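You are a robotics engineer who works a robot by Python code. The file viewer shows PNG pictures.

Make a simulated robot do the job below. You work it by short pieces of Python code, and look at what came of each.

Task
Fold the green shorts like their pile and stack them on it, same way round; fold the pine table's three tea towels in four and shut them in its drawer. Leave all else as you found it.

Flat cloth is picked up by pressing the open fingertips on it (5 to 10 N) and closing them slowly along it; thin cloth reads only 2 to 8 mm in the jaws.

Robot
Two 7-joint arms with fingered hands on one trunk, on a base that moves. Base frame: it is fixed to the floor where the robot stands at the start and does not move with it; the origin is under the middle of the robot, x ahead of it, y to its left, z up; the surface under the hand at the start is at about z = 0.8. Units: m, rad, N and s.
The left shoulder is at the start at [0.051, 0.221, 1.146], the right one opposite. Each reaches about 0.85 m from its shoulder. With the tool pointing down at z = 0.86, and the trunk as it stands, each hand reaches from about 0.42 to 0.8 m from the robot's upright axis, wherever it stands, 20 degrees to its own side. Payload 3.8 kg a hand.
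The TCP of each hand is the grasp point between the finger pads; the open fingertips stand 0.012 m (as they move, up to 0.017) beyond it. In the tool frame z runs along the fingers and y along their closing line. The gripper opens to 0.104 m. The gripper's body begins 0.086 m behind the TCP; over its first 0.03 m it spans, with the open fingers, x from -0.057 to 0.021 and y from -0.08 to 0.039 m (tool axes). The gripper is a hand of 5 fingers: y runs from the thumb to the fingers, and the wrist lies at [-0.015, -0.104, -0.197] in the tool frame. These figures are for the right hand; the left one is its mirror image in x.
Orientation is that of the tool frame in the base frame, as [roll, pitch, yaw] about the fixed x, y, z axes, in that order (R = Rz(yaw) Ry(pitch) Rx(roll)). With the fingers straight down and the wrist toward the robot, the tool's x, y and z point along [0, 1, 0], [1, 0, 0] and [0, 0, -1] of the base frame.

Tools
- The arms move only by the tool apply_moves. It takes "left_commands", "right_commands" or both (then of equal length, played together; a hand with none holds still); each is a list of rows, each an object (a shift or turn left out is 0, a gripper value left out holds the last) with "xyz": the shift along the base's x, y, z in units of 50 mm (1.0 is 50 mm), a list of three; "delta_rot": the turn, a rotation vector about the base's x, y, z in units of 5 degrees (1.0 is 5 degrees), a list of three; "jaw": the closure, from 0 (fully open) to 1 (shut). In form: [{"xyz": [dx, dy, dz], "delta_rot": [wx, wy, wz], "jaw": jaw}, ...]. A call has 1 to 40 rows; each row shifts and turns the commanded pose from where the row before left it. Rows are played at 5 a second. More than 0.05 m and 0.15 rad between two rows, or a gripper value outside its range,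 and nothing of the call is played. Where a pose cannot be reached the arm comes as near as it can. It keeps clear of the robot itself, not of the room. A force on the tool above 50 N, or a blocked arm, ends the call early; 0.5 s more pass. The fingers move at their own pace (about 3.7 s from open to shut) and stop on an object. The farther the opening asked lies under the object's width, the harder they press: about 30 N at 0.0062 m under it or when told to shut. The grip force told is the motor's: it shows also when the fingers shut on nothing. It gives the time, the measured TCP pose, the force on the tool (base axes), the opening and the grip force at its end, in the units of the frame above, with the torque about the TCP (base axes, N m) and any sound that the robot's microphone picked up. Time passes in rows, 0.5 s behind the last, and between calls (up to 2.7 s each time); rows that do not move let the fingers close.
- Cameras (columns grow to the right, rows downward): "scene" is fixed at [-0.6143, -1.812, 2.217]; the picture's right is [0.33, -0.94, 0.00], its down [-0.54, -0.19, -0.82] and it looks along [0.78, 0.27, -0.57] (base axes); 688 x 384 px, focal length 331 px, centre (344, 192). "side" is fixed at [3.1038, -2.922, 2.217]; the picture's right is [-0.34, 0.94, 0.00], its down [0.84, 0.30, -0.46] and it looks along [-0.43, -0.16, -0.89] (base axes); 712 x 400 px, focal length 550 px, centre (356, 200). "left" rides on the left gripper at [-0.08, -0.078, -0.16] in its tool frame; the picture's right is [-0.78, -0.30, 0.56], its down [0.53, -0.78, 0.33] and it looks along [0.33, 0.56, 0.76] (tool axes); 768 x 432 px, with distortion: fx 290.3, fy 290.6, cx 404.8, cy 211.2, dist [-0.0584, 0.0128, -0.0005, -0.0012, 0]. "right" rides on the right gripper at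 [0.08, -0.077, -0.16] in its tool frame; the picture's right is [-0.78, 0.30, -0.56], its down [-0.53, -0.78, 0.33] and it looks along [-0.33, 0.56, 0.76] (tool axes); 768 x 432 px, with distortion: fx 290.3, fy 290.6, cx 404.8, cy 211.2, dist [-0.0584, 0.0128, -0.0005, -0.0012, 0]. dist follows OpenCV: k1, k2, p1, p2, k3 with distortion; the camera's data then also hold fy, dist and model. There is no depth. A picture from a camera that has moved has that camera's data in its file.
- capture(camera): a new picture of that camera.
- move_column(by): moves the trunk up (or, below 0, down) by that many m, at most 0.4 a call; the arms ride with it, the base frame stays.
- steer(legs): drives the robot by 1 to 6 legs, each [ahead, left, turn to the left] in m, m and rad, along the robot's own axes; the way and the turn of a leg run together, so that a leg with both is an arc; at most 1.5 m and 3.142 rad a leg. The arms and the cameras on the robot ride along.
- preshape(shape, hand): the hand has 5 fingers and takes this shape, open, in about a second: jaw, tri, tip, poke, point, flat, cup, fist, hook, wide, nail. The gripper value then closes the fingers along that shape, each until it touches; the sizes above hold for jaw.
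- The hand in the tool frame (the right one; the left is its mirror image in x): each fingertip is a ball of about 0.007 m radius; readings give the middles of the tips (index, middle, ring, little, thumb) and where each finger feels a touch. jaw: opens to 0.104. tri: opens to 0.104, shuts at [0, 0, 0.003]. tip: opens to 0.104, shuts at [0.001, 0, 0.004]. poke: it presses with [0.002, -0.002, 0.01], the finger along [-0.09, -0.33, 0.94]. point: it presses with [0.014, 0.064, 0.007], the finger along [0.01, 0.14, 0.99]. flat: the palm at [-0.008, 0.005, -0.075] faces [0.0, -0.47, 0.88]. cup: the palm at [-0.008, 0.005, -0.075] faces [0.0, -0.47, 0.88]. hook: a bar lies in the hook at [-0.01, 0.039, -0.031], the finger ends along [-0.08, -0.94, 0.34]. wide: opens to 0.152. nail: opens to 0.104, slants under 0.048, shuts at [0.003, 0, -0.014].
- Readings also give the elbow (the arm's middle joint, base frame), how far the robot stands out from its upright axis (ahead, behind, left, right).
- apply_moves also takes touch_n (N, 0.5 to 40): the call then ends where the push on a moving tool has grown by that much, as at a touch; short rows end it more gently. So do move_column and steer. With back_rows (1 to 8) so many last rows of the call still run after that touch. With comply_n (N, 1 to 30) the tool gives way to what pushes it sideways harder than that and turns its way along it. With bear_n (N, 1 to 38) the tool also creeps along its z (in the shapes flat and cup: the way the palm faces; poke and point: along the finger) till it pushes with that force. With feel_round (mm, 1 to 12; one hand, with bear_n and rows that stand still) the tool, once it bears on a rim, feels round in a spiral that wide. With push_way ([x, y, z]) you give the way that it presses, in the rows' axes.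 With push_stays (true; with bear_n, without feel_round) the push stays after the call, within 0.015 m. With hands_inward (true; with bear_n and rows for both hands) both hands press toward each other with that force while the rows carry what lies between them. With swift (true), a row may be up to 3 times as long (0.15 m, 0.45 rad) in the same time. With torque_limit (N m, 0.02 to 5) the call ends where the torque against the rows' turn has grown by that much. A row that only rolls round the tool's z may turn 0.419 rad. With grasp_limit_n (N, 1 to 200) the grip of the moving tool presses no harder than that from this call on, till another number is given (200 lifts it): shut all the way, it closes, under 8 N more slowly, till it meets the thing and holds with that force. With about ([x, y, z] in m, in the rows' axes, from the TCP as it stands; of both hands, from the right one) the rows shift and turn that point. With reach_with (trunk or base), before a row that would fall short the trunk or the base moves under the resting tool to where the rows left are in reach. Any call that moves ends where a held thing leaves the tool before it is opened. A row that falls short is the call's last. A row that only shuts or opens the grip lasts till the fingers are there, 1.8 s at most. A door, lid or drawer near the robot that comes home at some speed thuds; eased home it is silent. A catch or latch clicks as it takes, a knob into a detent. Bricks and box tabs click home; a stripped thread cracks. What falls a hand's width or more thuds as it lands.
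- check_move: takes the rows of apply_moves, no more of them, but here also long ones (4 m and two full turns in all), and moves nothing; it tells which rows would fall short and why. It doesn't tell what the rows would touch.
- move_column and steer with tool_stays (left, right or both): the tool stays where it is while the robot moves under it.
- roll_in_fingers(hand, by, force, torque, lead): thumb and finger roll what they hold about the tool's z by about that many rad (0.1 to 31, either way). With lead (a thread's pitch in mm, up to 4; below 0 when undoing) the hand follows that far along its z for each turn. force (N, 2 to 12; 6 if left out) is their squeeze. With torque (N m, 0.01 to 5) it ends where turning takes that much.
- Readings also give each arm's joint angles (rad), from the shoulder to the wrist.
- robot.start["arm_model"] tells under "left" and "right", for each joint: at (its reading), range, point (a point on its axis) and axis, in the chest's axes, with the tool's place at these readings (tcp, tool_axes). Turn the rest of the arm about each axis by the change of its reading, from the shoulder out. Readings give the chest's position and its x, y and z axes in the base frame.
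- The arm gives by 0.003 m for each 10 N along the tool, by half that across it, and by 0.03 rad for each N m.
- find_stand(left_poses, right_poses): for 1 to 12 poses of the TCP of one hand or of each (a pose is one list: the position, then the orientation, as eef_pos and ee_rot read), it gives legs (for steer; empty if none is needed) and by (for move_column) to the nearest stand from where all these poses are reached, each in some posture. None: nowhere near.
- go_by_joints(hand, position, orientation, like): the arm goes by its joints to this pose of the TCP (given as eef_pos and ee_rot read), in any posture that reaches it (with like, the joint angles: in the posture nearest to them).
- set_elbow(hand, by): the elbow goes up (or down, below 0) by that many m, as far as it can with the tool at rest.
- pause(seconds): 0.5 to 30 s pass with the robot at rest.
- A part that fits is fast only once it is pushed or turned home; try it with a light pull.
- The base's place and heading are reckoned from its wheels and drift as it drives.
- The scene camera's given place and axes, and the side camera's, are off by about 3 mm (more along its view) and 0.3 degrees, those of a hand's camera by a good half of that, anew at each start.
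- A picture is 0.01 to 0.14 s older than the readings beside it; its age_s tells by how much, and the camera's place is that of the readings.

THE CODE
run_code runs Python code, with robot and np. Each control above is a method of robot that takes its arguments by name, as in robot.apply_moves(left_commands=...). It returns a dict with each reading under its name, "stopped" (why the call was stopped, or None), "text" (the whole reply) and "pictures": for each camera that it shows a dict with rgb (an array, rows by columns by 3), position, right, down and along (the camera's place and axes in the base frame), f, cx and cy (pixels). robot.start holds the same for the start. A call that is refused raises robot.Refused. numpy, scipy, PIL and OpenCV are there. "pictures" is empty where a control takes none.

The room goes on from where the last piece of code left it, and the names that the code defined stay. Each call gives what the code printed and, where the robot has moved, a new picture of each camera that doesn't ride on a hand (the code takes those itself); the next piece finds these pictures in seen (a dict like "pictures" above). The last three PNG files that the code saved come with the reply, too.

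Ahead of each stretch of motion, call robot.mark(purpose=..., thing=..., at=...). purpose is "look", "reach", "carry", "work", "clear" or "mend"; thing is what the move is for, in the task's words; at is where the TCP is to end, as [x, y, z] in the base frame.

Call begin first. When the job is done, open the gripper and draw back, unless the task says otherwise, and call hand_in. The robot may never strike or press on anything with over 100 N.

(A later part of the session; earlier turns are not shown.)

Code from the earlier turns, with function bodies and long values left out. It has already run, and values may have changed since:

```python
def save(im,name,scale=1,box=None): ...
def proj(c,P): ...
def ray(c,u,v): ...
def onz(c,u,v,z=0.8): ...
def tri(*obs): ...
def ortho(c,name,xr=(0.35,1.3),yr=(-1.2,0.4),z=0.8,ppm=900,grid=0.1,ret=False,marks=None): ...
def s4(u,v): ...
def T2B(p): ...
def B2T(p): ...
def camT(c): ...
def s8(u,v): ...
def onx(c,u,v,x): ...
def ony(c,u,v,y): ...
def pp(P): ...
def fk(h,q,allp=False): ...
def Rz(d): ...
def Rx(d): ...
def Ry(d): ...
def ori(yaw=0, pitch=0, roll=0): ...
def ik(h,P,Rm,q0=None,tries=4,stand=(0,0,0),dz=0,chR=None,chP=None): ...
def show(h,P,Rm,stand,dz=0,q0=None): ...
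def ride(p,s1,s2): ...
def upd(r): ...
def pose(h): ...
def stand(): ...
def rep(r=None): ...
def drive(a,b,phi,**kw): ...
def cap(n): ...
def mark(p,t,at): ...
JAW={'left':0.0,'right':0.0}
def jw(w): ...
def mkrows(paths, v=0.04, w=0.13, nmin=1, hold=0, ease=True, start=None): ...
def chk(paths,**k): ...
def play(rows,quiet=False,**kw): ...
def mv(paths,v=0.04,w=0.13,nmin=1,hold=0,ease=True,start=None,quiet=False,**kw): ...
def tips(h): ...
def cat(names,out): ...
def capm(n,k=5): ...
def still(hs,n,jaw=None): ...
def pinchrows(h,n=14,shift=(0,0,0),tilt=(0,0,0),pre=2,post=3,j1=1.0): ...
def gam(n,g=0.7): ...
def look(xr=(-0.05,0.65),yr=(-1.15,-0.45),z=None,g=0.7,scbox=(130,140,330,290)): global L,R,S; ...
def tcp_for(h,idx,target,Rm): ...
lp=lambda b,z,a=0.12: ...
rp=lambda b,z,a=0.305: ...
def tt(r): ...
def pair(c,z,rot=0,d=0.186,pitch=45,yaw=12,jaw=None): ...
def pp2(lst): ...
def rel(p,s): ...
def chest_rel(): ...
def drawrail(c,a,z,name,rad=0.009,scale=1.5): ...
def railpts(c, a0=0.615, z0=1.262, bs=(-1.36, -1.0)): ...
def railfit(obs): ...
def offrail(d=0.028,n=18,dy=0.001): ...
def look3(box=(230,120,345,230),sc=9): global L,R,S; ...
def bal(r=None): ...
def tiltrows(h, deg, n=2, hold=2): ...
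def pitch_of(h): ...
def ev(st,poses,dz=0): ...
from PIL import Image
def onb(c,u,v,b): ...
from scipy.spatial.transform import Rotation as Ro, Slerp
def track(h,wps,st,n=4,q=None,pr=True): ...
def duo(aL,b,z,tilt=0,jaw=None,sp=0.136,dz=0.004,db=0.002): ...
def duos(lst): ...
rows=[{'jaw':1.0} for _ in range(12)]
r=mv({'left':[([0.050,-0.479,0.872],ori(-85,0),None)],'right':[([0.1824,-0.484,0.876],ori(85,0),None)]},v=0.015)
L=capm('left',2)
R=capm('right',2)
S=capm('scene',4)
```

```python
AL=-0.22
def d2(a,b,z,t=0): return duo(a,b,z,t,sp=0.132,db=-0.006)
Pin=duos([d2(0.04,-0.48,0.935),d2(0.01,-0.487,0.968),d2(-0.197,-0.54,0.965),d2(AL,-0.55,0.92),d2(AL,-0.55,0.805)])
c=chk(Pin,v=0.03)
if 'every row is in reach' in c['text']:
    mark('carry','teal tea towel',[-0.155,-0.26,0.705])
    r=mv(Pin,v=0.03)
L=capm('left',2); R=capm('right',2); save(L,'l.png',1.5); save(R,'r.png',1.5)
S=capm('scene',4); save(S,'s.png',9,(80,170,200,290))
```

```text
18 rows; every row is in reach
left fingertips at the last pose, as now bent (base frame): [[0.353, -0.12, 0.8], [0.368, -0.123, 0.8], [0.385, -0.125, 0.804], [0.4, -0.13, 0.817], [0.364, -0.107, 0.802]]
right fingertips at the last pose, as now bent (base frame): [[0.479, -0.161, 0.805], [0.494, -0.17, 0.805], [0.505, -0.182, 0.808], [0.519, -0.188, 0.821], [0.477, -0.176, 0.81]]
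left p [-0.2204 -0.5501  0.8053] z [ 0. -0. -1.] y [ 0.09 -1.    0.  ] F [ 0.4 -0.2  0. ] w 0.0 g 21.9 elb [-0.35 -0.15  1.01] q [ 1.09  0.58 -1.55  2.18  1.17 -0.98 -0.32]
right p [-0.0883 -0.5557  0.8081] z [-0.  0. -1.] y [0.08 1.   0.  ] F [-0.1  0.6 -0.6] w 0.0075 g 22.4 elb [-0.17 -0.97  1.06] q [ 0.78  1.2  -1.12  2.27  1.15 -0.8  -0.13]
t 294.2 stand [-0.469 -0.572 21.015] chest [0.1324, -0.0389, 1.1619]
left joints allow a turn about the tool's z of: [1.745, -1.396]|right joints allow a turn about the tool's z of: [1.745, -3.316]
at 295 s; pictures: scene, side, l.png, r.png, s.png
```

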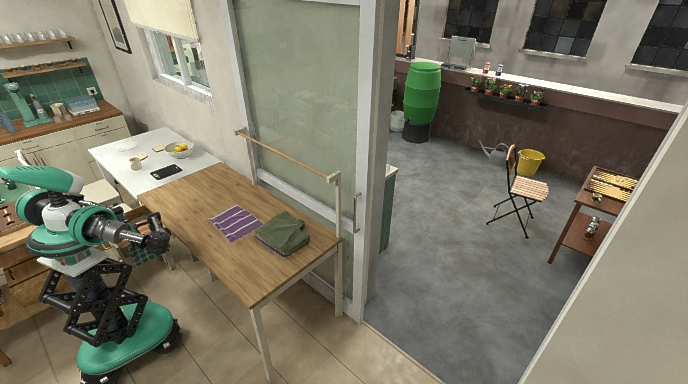

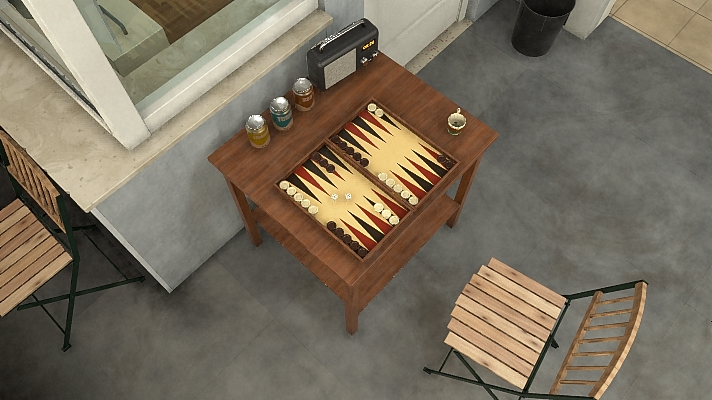

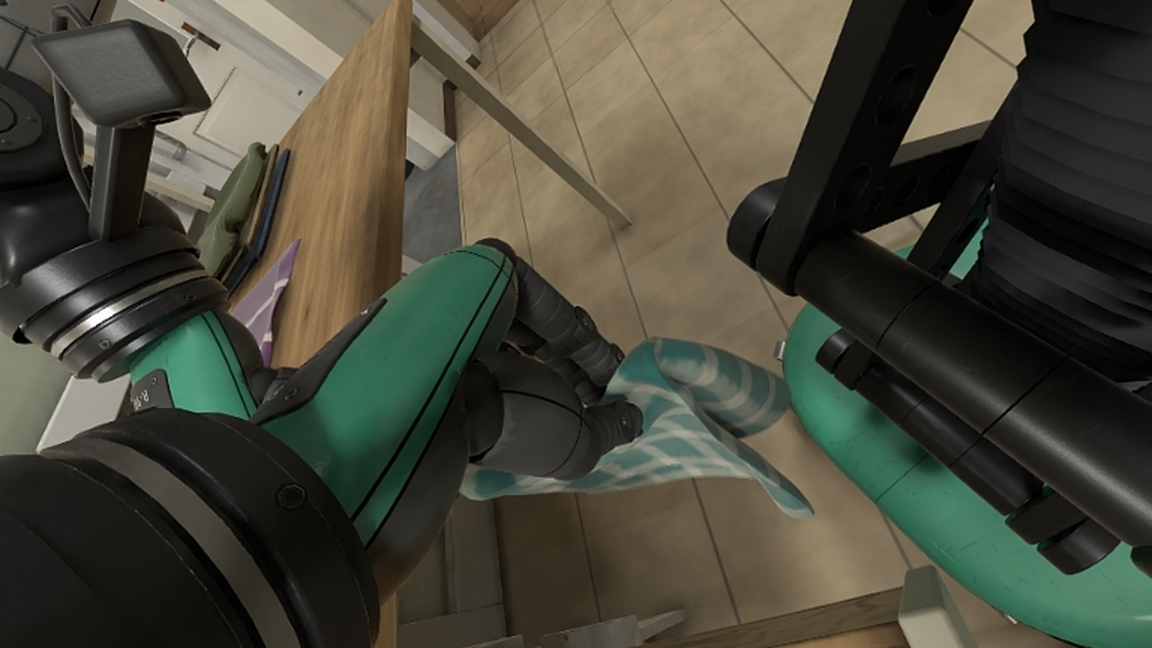

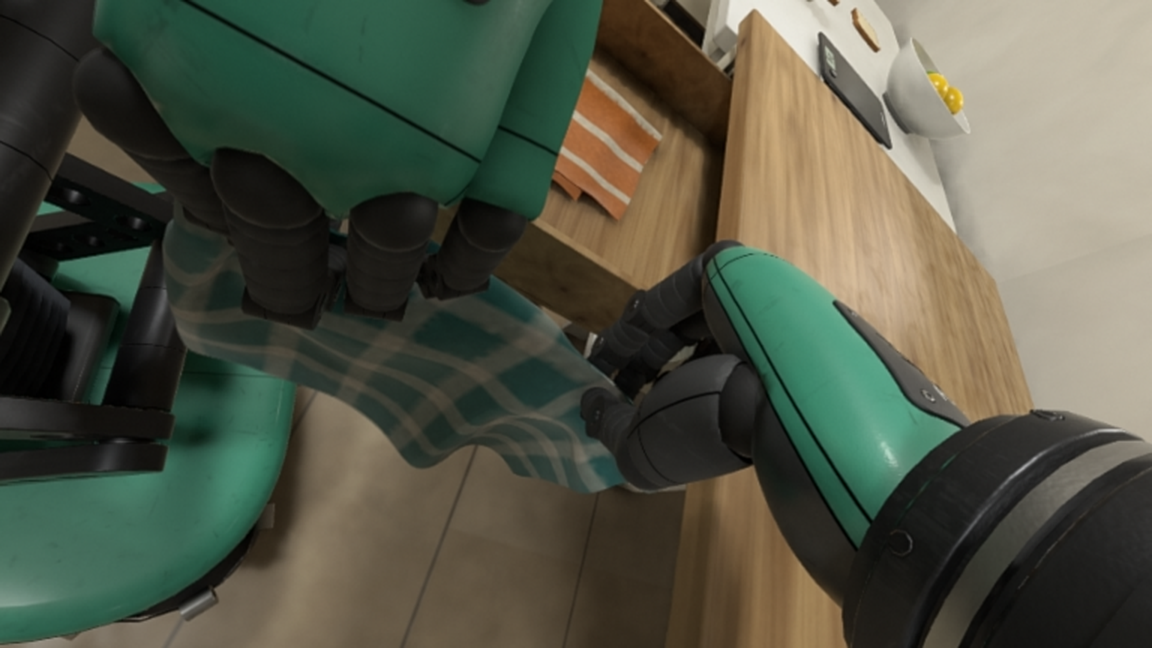

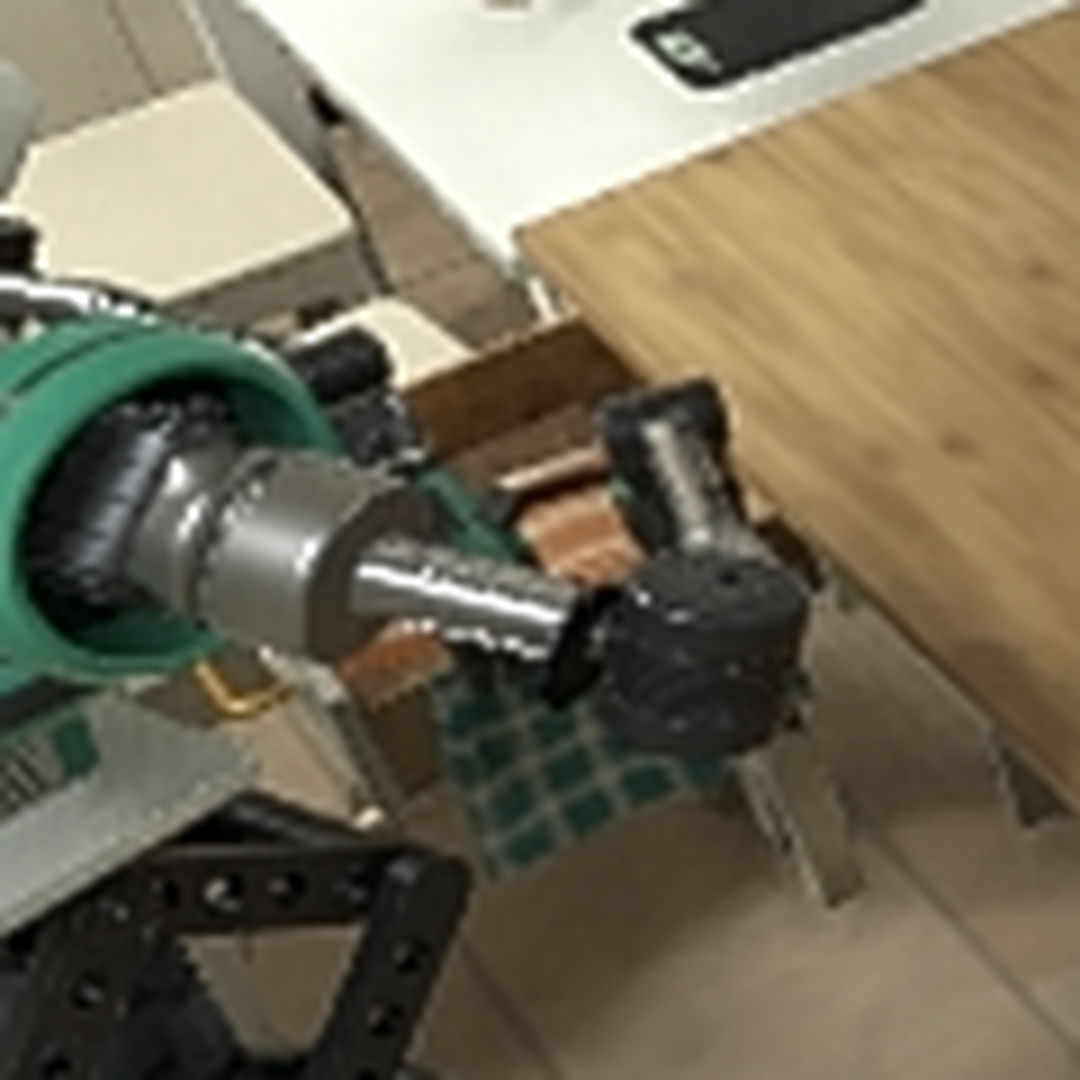

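```python
Play=duos([d2(AL,-0.44,0.787,5),d2(AL,-0.337,0.772,10),d2(AL,-0.262,0.703,10)])
c=chk(Play,v=0.018)
if 'every row is in reach' in c['text']:
    mark('work','teal tea towel',[-0.155,-0.262,0.705])
    r=mv(Play,v=0.018,hold=1); print(r['stopped'])
L=capm('left',2); R=capm('right',2); save(L,'l.png',1.5); save(R,'r.png',1.5)
S=capm('scene',4); save(S,'s.png',14,(100,205,175,265))
```

```text
19 rows; every row is in reach
left fingertips at the last pose, as now bent (base frame): [[0.467, 0.144, 0.699], [0.482, 0.141, 0.698], [0.5, 0.141, 0.702], [0.515, 0.137, 0.714], [0.478, 0.157, 0.698]]
right fingertips at the last pose, as now bent (base frame): [[0.593, 0.102, 0.702], [0.607, 0.093, 0.702], [0.619, 0.082, 0.706], [0.634, 0.078, 0.719], [0.591, 0.089, 0.709]]
left p [-0.2201 -0.2614  0.7024] z [-0.   -0.17 -0.99] y [ 0.09 -0.98  0.17] F [ 0.7 -0.4  0.2] w 0.0 g 22.2 elb [-0.49 -0.08  1.05] q [ 0.87  1.12 -1.37  1.68  2.08 -1.   -1.73]
right p [-0.0874 -0.2687  0.7072] z [ 0.   -0.17 -0.98] y [ 0.09  0.98 -0.17] F [-0.1  0.2 -0.2] w 0.0075 g 21.8 elb [-0.14 -0.66  0.97] q [ 1.    0.02 -1.34  1.17  0.84 -0.99 -0.01]
t 299.1 stand [-0.469 -0.573 21.015] chest [0.1324, -0.0389, 1.1621]
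left joints allow a turn about the tool's z of: [1.745, -0.873]|right joints allow a turn about the tool's z of: [1.396, -0.698]
None
at 299 s; pictures: scene, side, l.png, r.png, s.png
```

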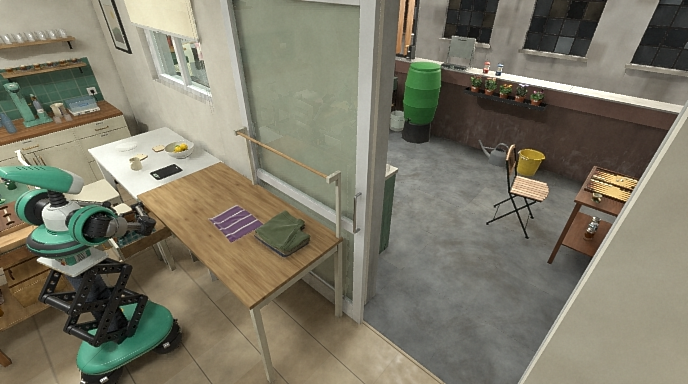

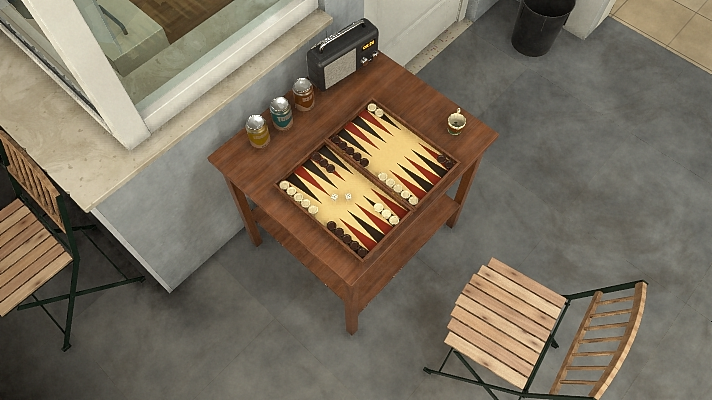

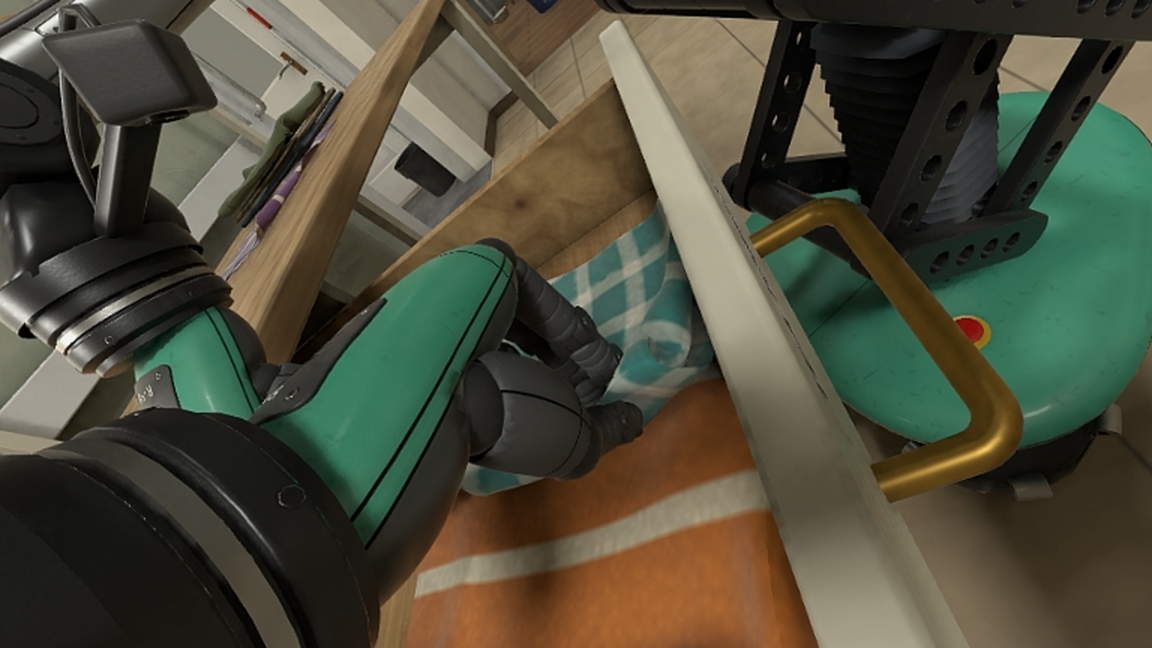

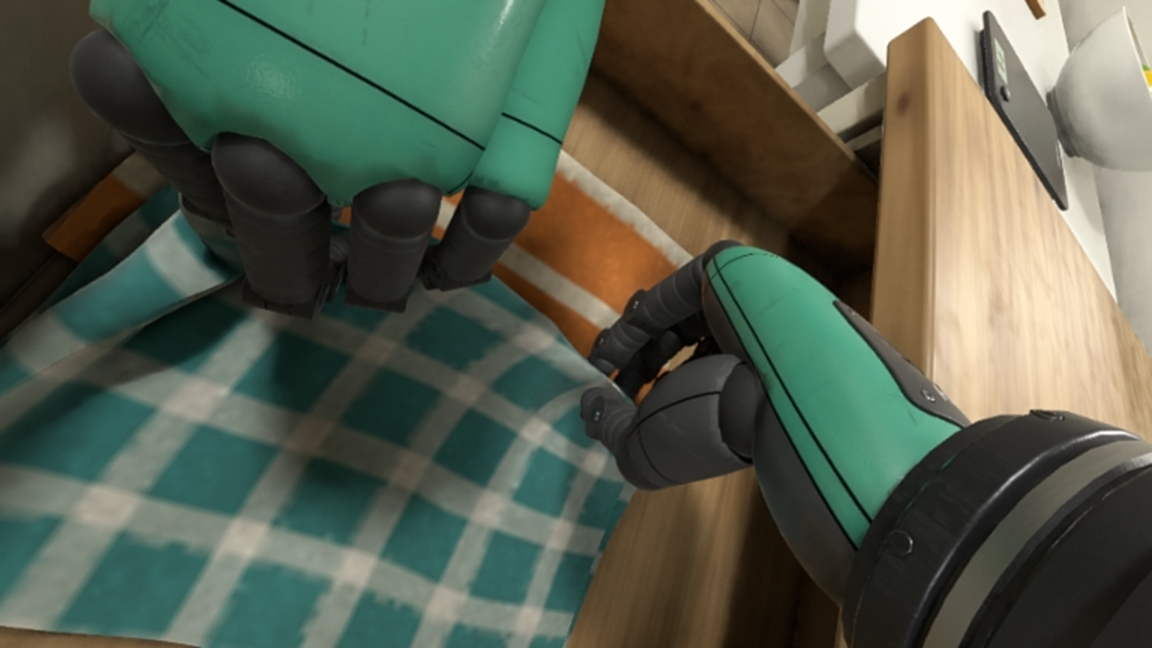

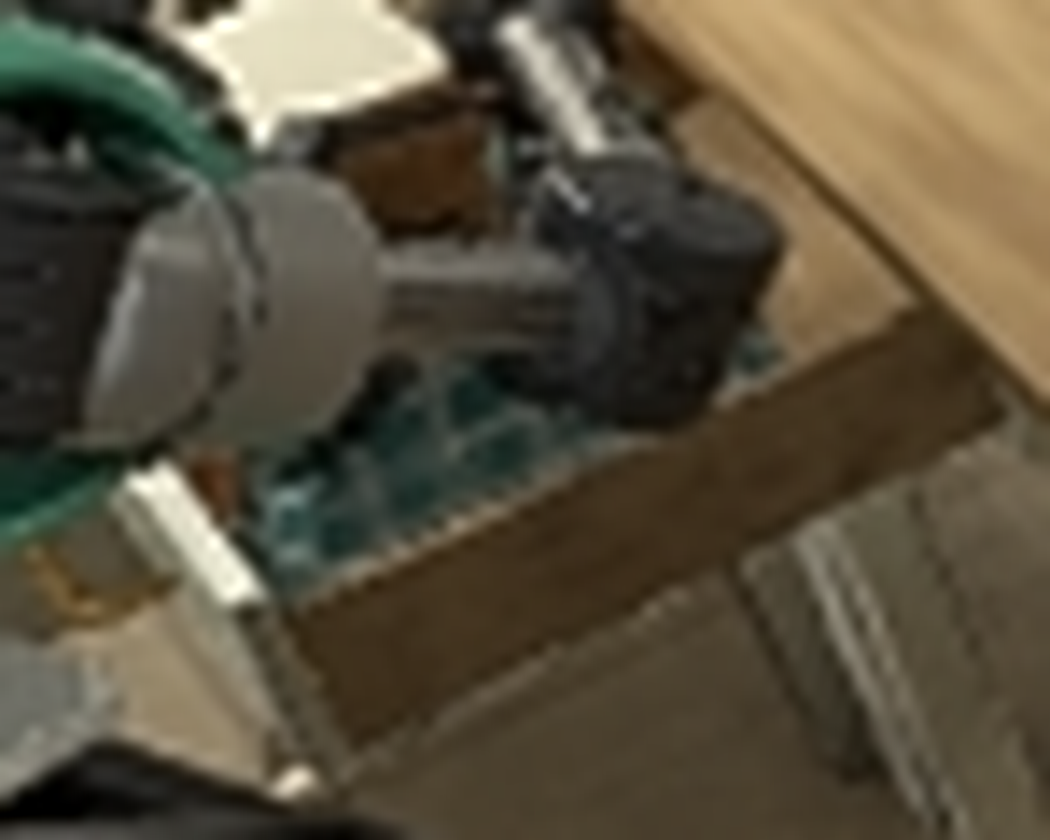

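```python
mark('clear','teal tea towel',[-0.15,-0.33,0.86])
j=jw(0.033)
r=play({'left_commands':[{'jaw':j}],'right_commands':[{'jaw':j}]},quiet=True); JAW['left']=JAW['right']=j
P={'left':[([AL,-0.238,0.718],Rx(-10)@ori(-85),None),([AL,-0.225,0.76],Rx(-5)@ori(-85),None),([AL+0.01,-0.23,0.84],ori(-85),None)],
   'right':[([AL+0.132,-0.245,0.722],Rx(-8)@ori(85),None),([AL+0.132,-0.24,0.765],ori(85),None),([-0.08,-0.37,0.86],ori(85,0),None)]}
c=chk(P,v=0.025)
if 'every row is in reach' in c['text']: r=mv(P,v=0.025)
L=capm('left',2); R=capm('right',2)
ortho(R,'or.png',xr=(-0.32,0.03),yr=(-0.45,-0.08),z=0.678,ppm=1800,grid=0.05); ortho(L,'ol.png',xr=(-0.32,0.03),yr=(-0.45,-0.08),z=0.675,ppm=1800,grid=0.05)
cat(['ol.png','or.png'],'o.png'); save(L,'l.png',1.5); save(R,'r.png',1.5); Image.open('o.png').save('o2.png')
```

```text
left joints allow a turn about the tool's z of: [1.745, -0.873]|right joints allow a turn about the tool's z of: [1.396, -0.698]
11 rows; every row is in reach
left fingertips at the last pose, as now bent (base frame): [[0.482, 0.154, 0.836], [0.498, 0.149, 0.836], [0.514, 0.143, 0.839], [0.528, 0.136, 0.852], [0.503, 0.198, 0.837]]
right fingertips at the last pose, as now bent (base frame): [[0.565, 0.019, 0.856], [0.58, 0.011, 0.856], [0.595, 0.003, 0.86], [0.608, -0.002, 0.872], [0.547, -0.027, 0.857]]
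left p [-0.2096 -0.2304  0.8397] z [ 0.   -0.01 -1.  ] y [ 0.08 -1.    0.01] F [ 0.  -0.3  0. ] w 0.0333 g 0.0 elb [-0.52 -0.06  1.11] q [ 1.11  1.32 -1.28  1.97  1.98 -1.18 -1.39]
right p [-0.0799 -0.3705  0.8602] z [-0. -0. -1.] y [ 0.09  1.   -0.  ] F [-0.1  0.6  0.3] w 0.0343 g 0.1 elb [-0.1 -0.8  1. ] q [ 1.02  0.52 -1.14  1.92  0.98 -1.16  0.1 ]
t 302.9 stand [-0.469 -0.573 21.015] chest [0.1323, -0.0385, 1.1625]
left joints allow a turn about the tool's z of: [2.269, -1.571]|right joints allow a turn about the tool's z of: [2.618, -2.967]
at 303 s; pictures: scene, side, l.png, r.png, o2.png
```

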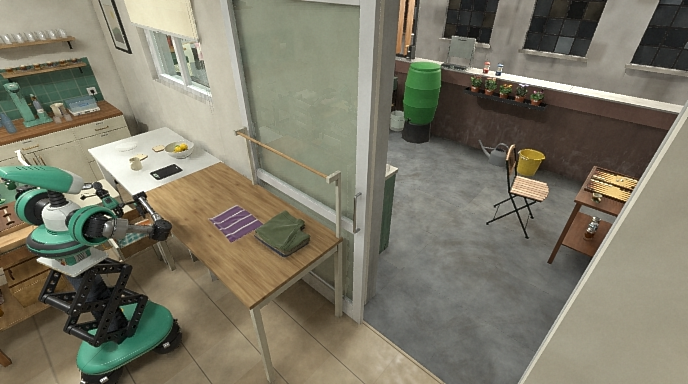

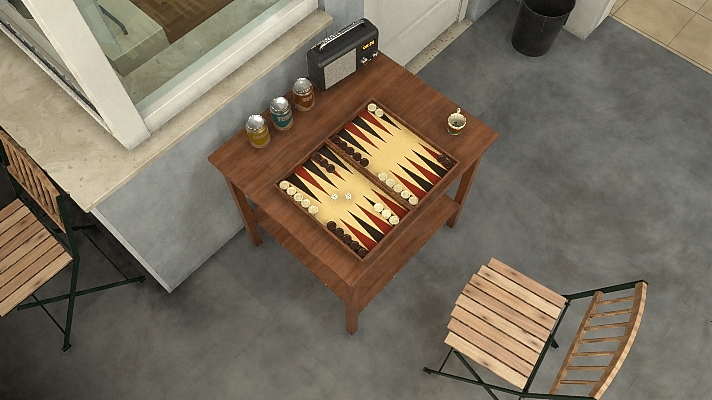

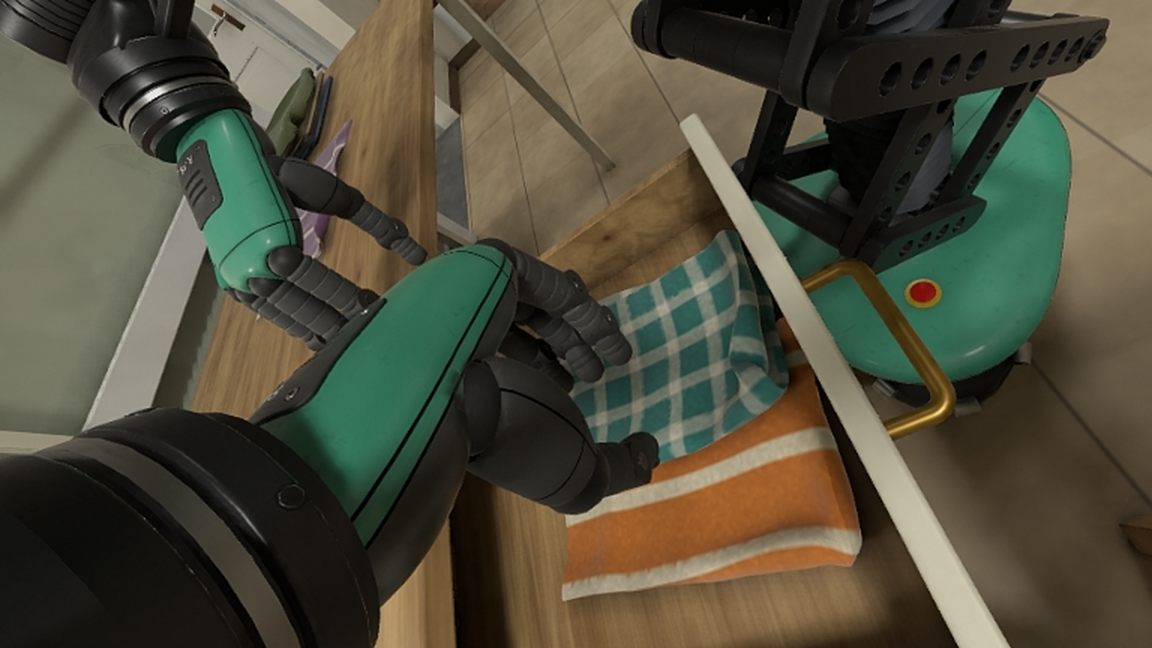

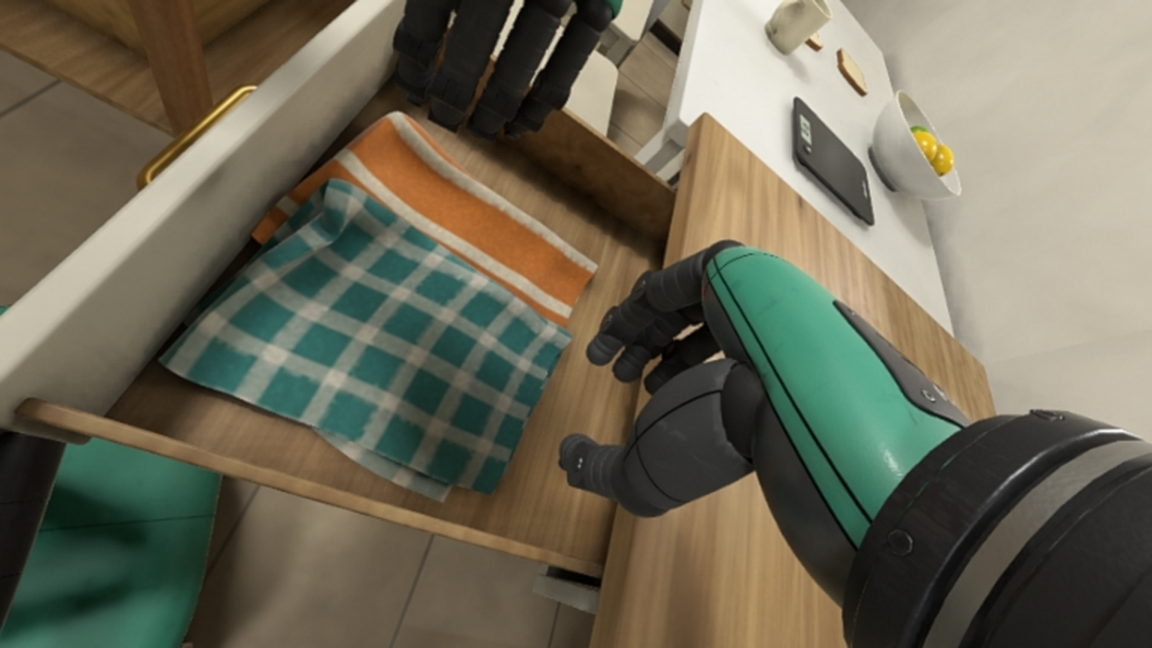

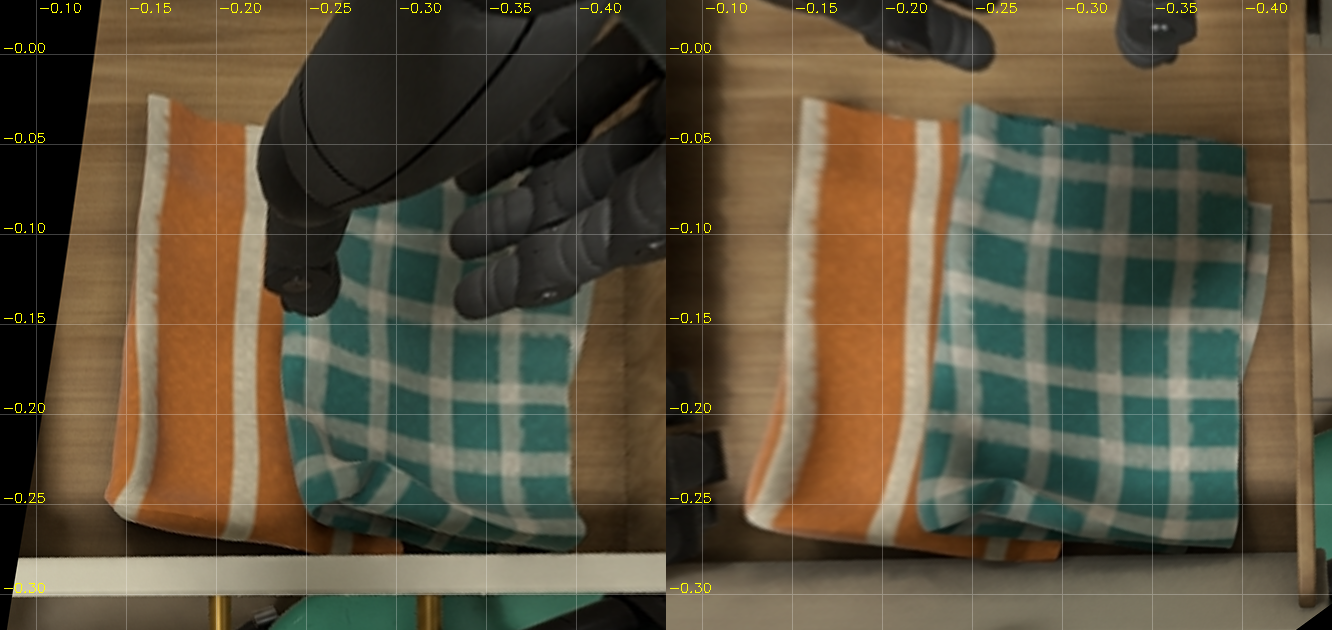

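```python
print('pucker',tri((L,733/1.5,330/1.5),(R,331/1.5,232/1.5)), tri((L,782/1.5,388/1.5),(R,333/1.5,180/1.5)))
S3=(-0.275,-0.912,21); s0=stand(); da,db=S3[0]-s0[0],S3[1]-s0[1]
gL=np.array([0.255,-0.812,0.872]); gR=np.array([0.39,-0.815,0.876])
P={'left':[([-0.08,-0.35,0.87],ori(-85),jw(0.058)),(gL-[da,db,0],ori(-85,0.2),None)],
   'right':[([0.08,-0.43,0.876],ori(85),jw(0.058)),(gR-[da,db,0],ori(85,0.4),None)]}
c=chk(P,v=0.04)
if 'every row is in reach' in c['text']:
    mark('reach','purple tea towel',[0.32,-0.813,0.81]); r=mv(P,v=0.04,quiet=True)
    r=drive(*S3); print(r['stopped'])
L=capm('left',2); R=capm('right',2); S=capm('scene',4)
ortho(L,'ol.png',xr=(0.15,0.5),yr=(-1.02,-0.62),z=0.802,ppm=1800,grid=0.05); ortho(R,'or.png',xr=(0.15,0.5),yr=(-1.02,-0.62),z=0.805,ppm=1800,grid=0.05)
cat(['ol.png','or.png'],'o.png'); save(L,'l.png',1.5); save(R,'r.png',1.5); Image.open('o.png').save('o2.png')
```

```text
pucker (array([-0.2394, -0.2894,  0.7177]), [0.0073962098317060625, 0.007396209831706033]) (array([-0.2562, -0.2438,  0.7066]), [0.0018606920225301394, 0.0018606920225301402])
11 rows; every row is in reach
left fingertips at the last pose, as now bent (base frame): [[0.635, -0.175, 0.868], [0.651, -0.18, 0.868], [0.667, -0.186, 0.871], [0.68, -0.193, 0.884], [0.655, -0.132, 0.869]]
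right fingertips at the last pose, as now bent (base frame): [[0.777, -0.186, 0.872], [0.792, -0.194, 0.872], [0.807, -0.202, 0.876], [0.82, -0.207, 0.888], [0.759, -0.233, 0.873]]
left joints allow a turn about the tool's z of: [0.349, -3.142]|right joints allow a turn about the tool's z of: [1.745, -0.349]
left p [ 0.2596 -0.8133  0.8723] z [-0. -0. -1.] y [ 0.09 -1.    0.  ] F [-0.1 -0.2 -0.2] w 0.0568 g 0.1 elb [-0.04 -0.59  1.08] q [ 1.4   0.1  -1.32  0.98  1.77 -1.26 -1.11]
right p [ 0.3948 -0.8149  0.8755] z [ 0.01  0.01 -1.  ] y [0.07 1.   0.01] F [ 0.3  0.6 -0.2] w 0.0558 g 0.0 elb [ 0.13 -1.11  1.06] q [ 1.26  0.47 -0.92  0.95  1.47 -1.22 -0.86]
t 308.4 stand [-0.266 -0.911 20.958] chest [0.1812, -0.4329, 1.1622]
None
at 308 s; pictures: scene, side, l.png, r.png, o2.png
```

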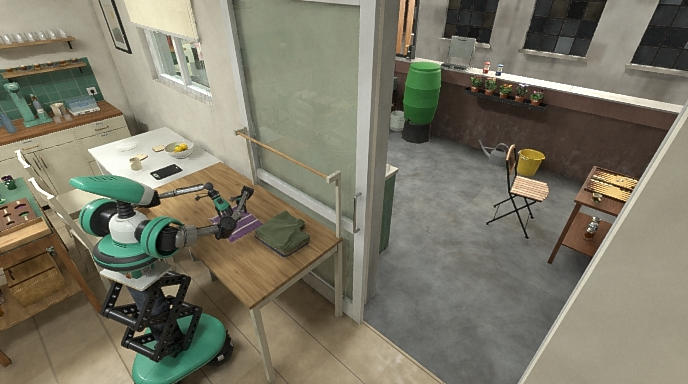

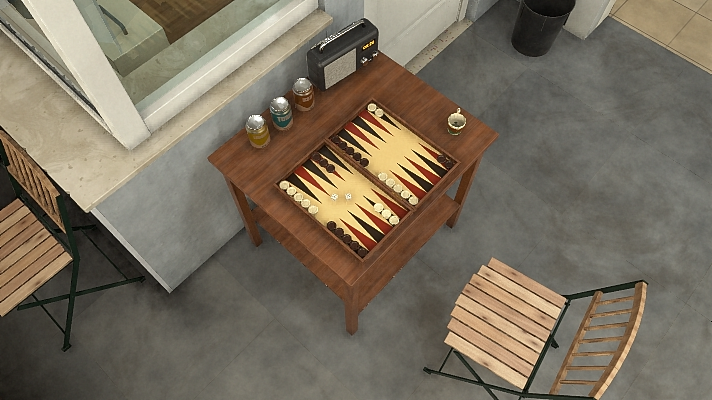

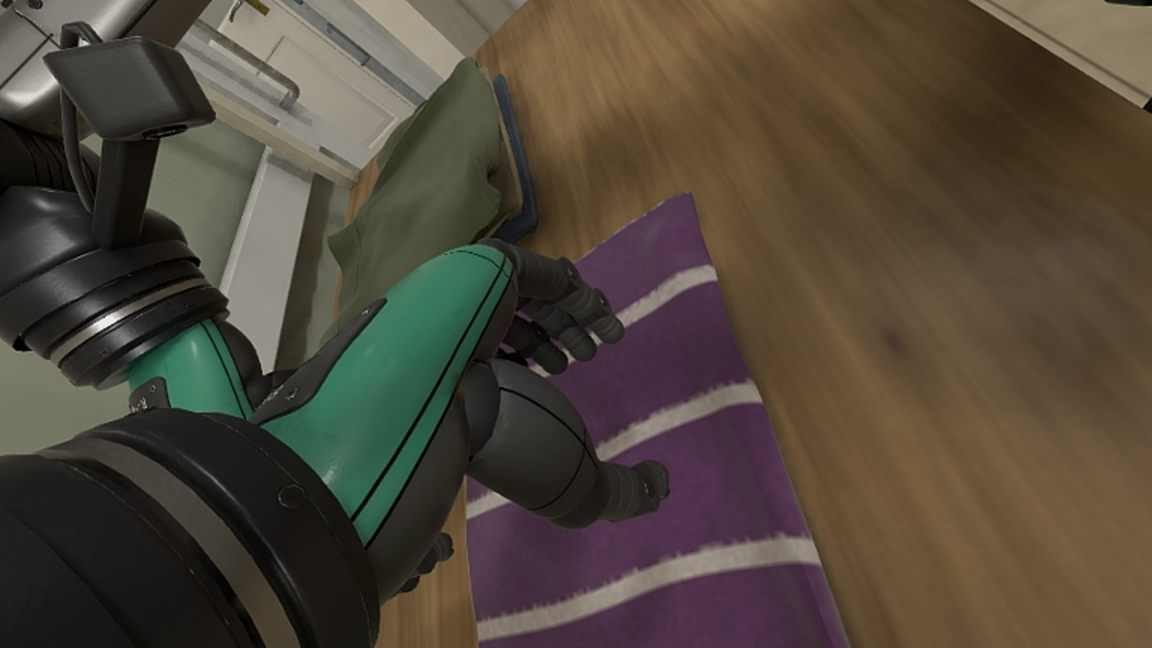

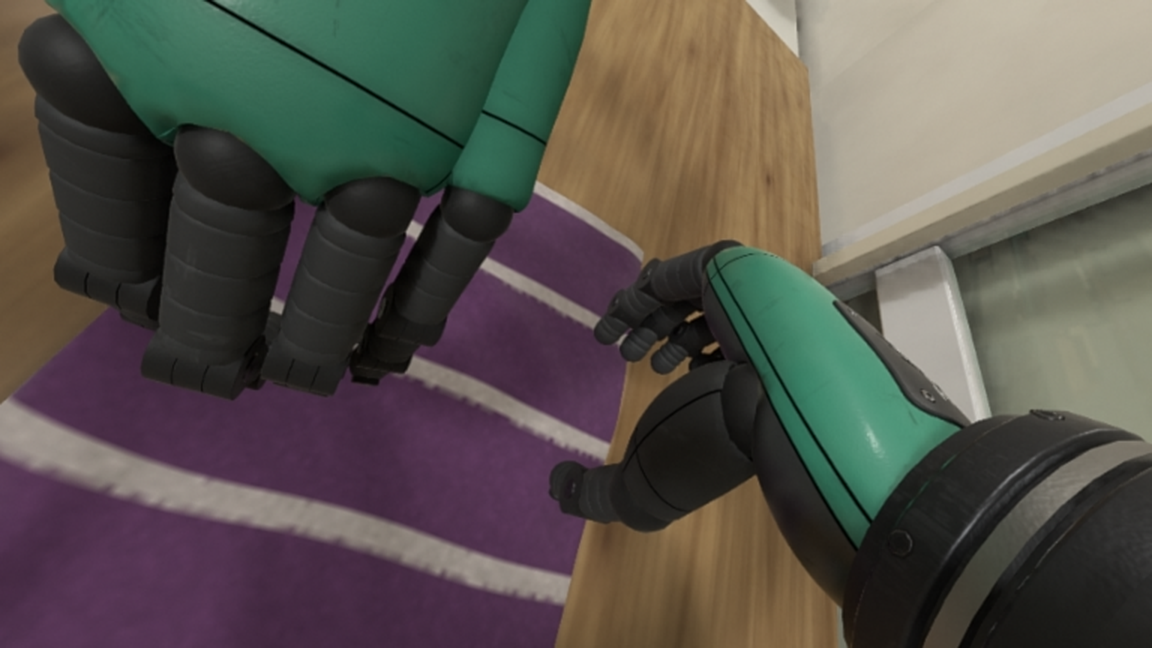

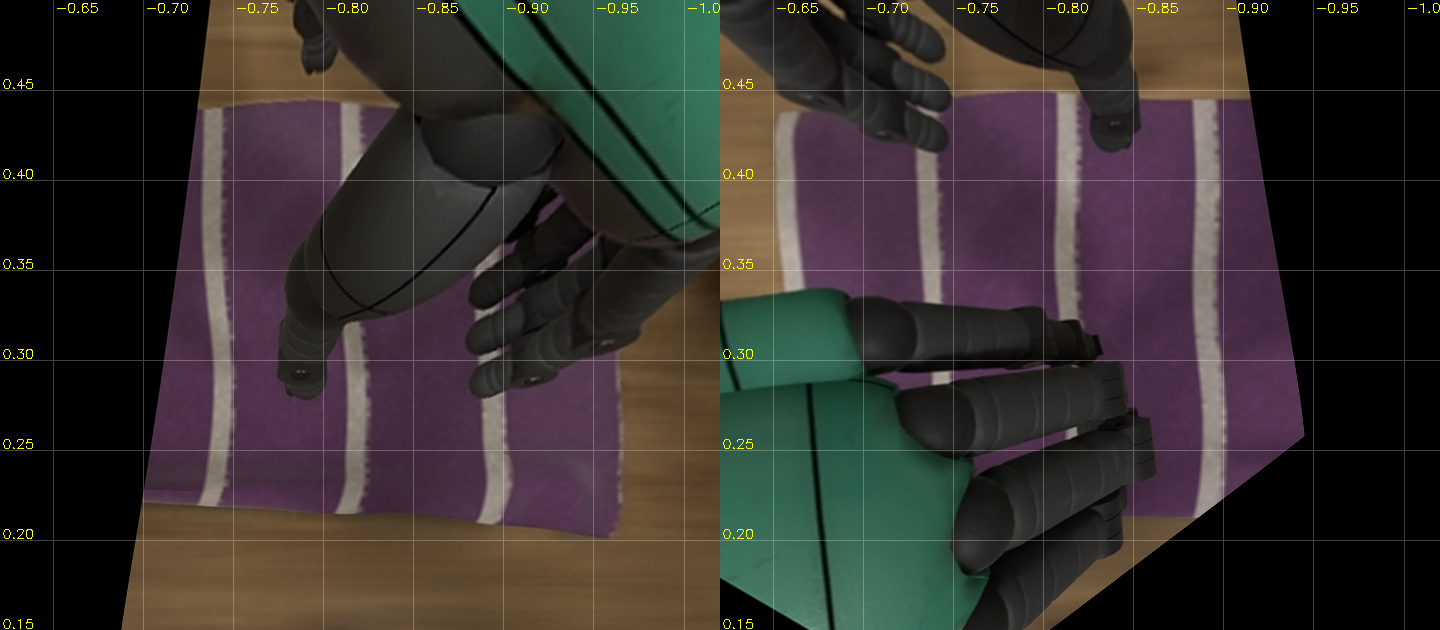

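```python
def cop(r,h):
    Rb_=Ro.from_euler('xyz',r[h+'_ee_rot']).as_matrix()
    F=Rb_.T@np.array(r.get(h+'_mean force',r[h+'_force'])); T=Rb_.T@np.array(r[h+'_torque'])
    return (T[0]+0.01*F[1])/F[2]
mark('reach','purple tea towel',[0.323,-0.81,0.812])
r=mv({'left':[([0.254,-0.812,0.817],ori(-85,0.3),None)],'right':[([0.392,-0.809,0.82],ori(85,0.4),None)]},v=0.02,quiet=True)
r=play(still(['left','right'],5),bear_n=7,quiet=True); bal(r)
cl,cr=cop(r,'left'),cop(r,'right'); print(cl,cr)
if max(abs(cl),abs(cr))>0.016:
    r=play({'left_commands':tiltrows('left',float(np.clip(-21*cl,-0.9,0.9))),'right_commands':tiltrows('right',float(np.clip(-21*cr,-0.9,0.9)))},bear_n=7,quiet=True); bal(r)
print(pitch_of('left'),pitch_of('right'),pose('left')[0],pose('right')[0])
L=cap('left'); R=cap('right'); save(L,'l.png',1.5); save(R,'r.png',1.5)
```

```text
left joints allow a turn about the tool's z of: [0.349, -3.142]|right joints allow a turn about the tool's z of: [1.745, -0.175]
left joints allow a turn about the tool's z of: [0.349, -2.967]|right joints allow a turn about the tool's z of: [1.745, -0.175]
left F tool [-0.3 -1.  -7.7] T tool [ 0.01  0.04 -0.03] centre of pressure y -0.000 x 0.005 z 0.8085
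right F tool [-0.3  0.1 -6.5] T tool [ 0.07 -0.05 -0.03] centre of pressure y -0.010 x -0.007 z 0.8135
-0.003474325217034225 -0.021287684193562466
left joints allow a turn about the tool's z of: [0.349, -2.967]|right joints allow a turn about the tool's z of: [1.745, -0.175]
left F tool [-0.3 -1.  -5.4] T tool [0.02 0.03 0.01] centre of pressure y -0.002 x 0.007 z 0.8086
right F tool [-0.  -0.8 -5.4] T tool [-0.02 -0.02 -0.03] centre of pressure y 0.006 x -0.004 z 0.8134
0.32043288346695037 0.3204314414973322 [ 0.2531 -0.8118  0.8086] [ 0.3913 -0.8077  0.8134]
at 313 s; pictures: scene, side, l.png, r.png
```

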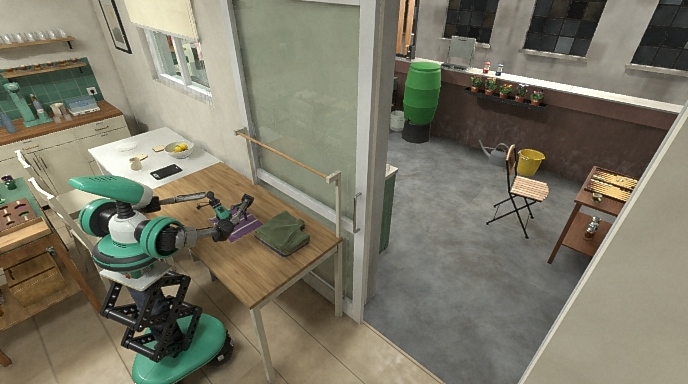

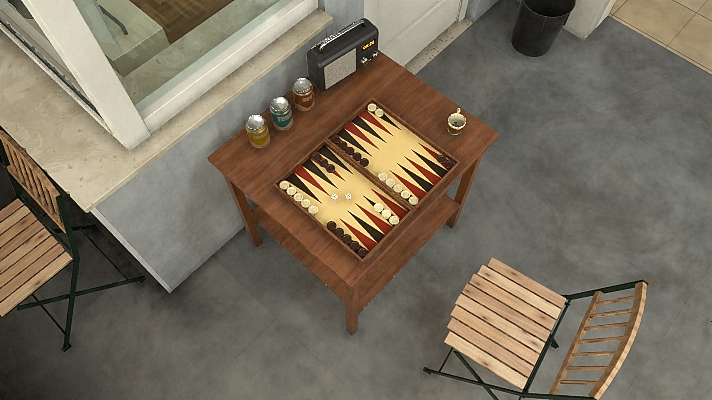

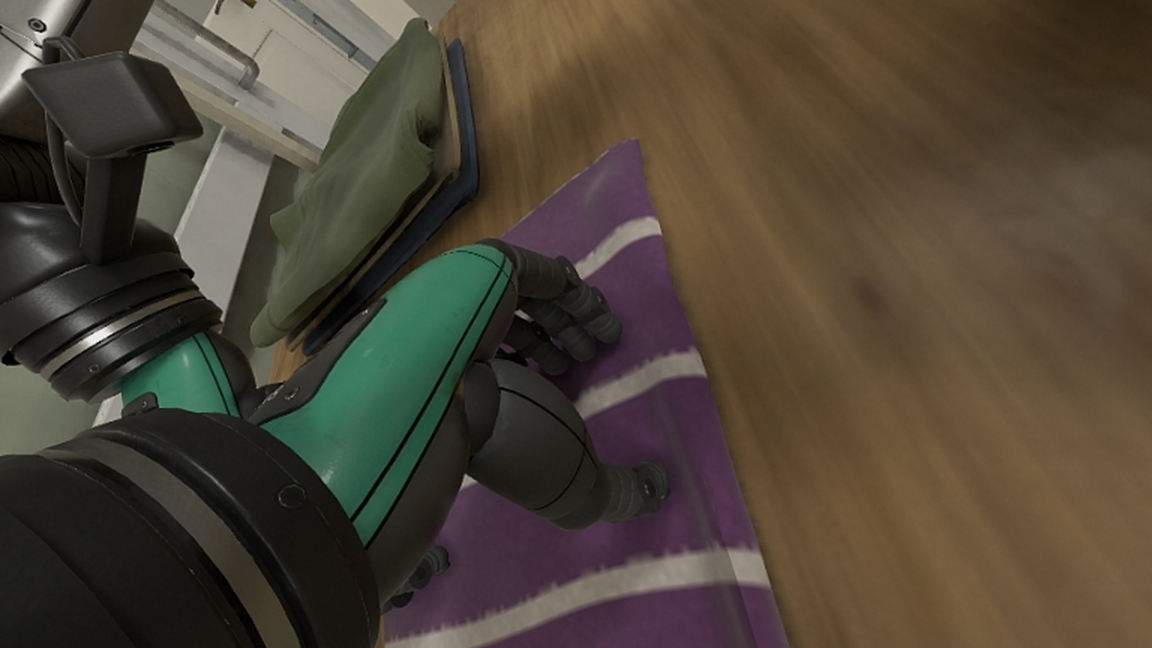

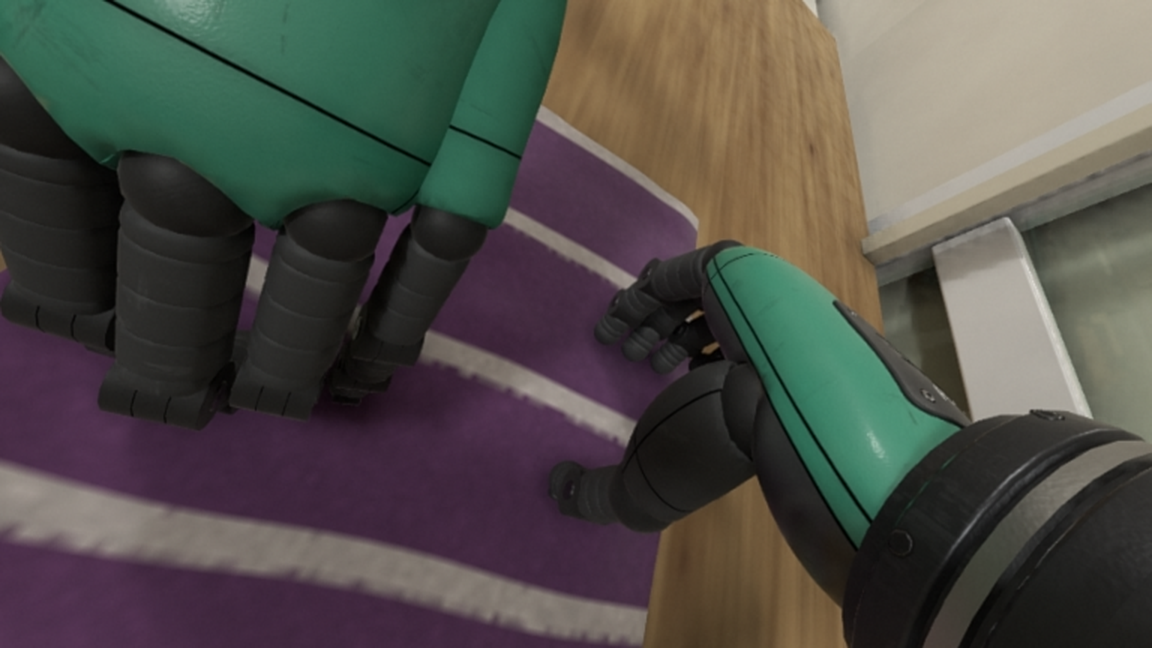

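```python
mark('work','purple tea towel',[0.323,-0.81,0.812])
rows=[{'jaw':1.0} for _ in range(12)]
r=play({'left_commands':rows,'right_commands':rows},bear_n=7,grasp_limit_n=22)
JAW['left']=JAW['right']=1.0
print(r['stopped'])
L=capm('left',2); R=capm('right',2)
ortho(L,'ol.png',xr=(0.15,0.5),yr=(-1.02,-0.62),z=0.802,ppm=1800,grid=0.05); ortho(R,'or.png',xr=(0.15,0.5),yr=(-1.02,-0.62),z=0.805,ppm=1800,grid=0.05)
cat(['ol.png','or.png'],'o.png'); save(L,'l.png',1.5); save(R,'r.png',1.5); Image.open('o.png').save('o2.png')
```

```text
left p [ 0.253  -0.8133  0.8104] z [ 0.01 -0.01 -1.  ] y [ 0.08 -1.    0.01] F [ 0.5 -1.2  8. ] w 0.0 g 22.1 elb [-0.05 -0.6   1.05] q [ 1.29  0.08 -1.32  0.92  1.73 -1.19 -1.2 ]
right p [ 0.3906 -0.8074  0.8142] z [ 0.  0. -1.] y [0.09 1.   0.  ] F [-0.7  0.2  6.1] w 0.0 g 22.0 elb [ 0.12 -1.1   1.04] q [ 1.18  0.4  -0.92  0.85  1.44 -1.12 -0.93]
t 317.9 stand [-0.266 -0.911 20.958] chest [0.1792, -0.4317, 1.1621]
left joints allow a turn about the tool's z of: [0.349, -2.967]|right joints allow a turn about the tool's z of: [1.745, -0.175]
None
at 318 s; pictures: scene, side, l.png, r.png, o2.png
```

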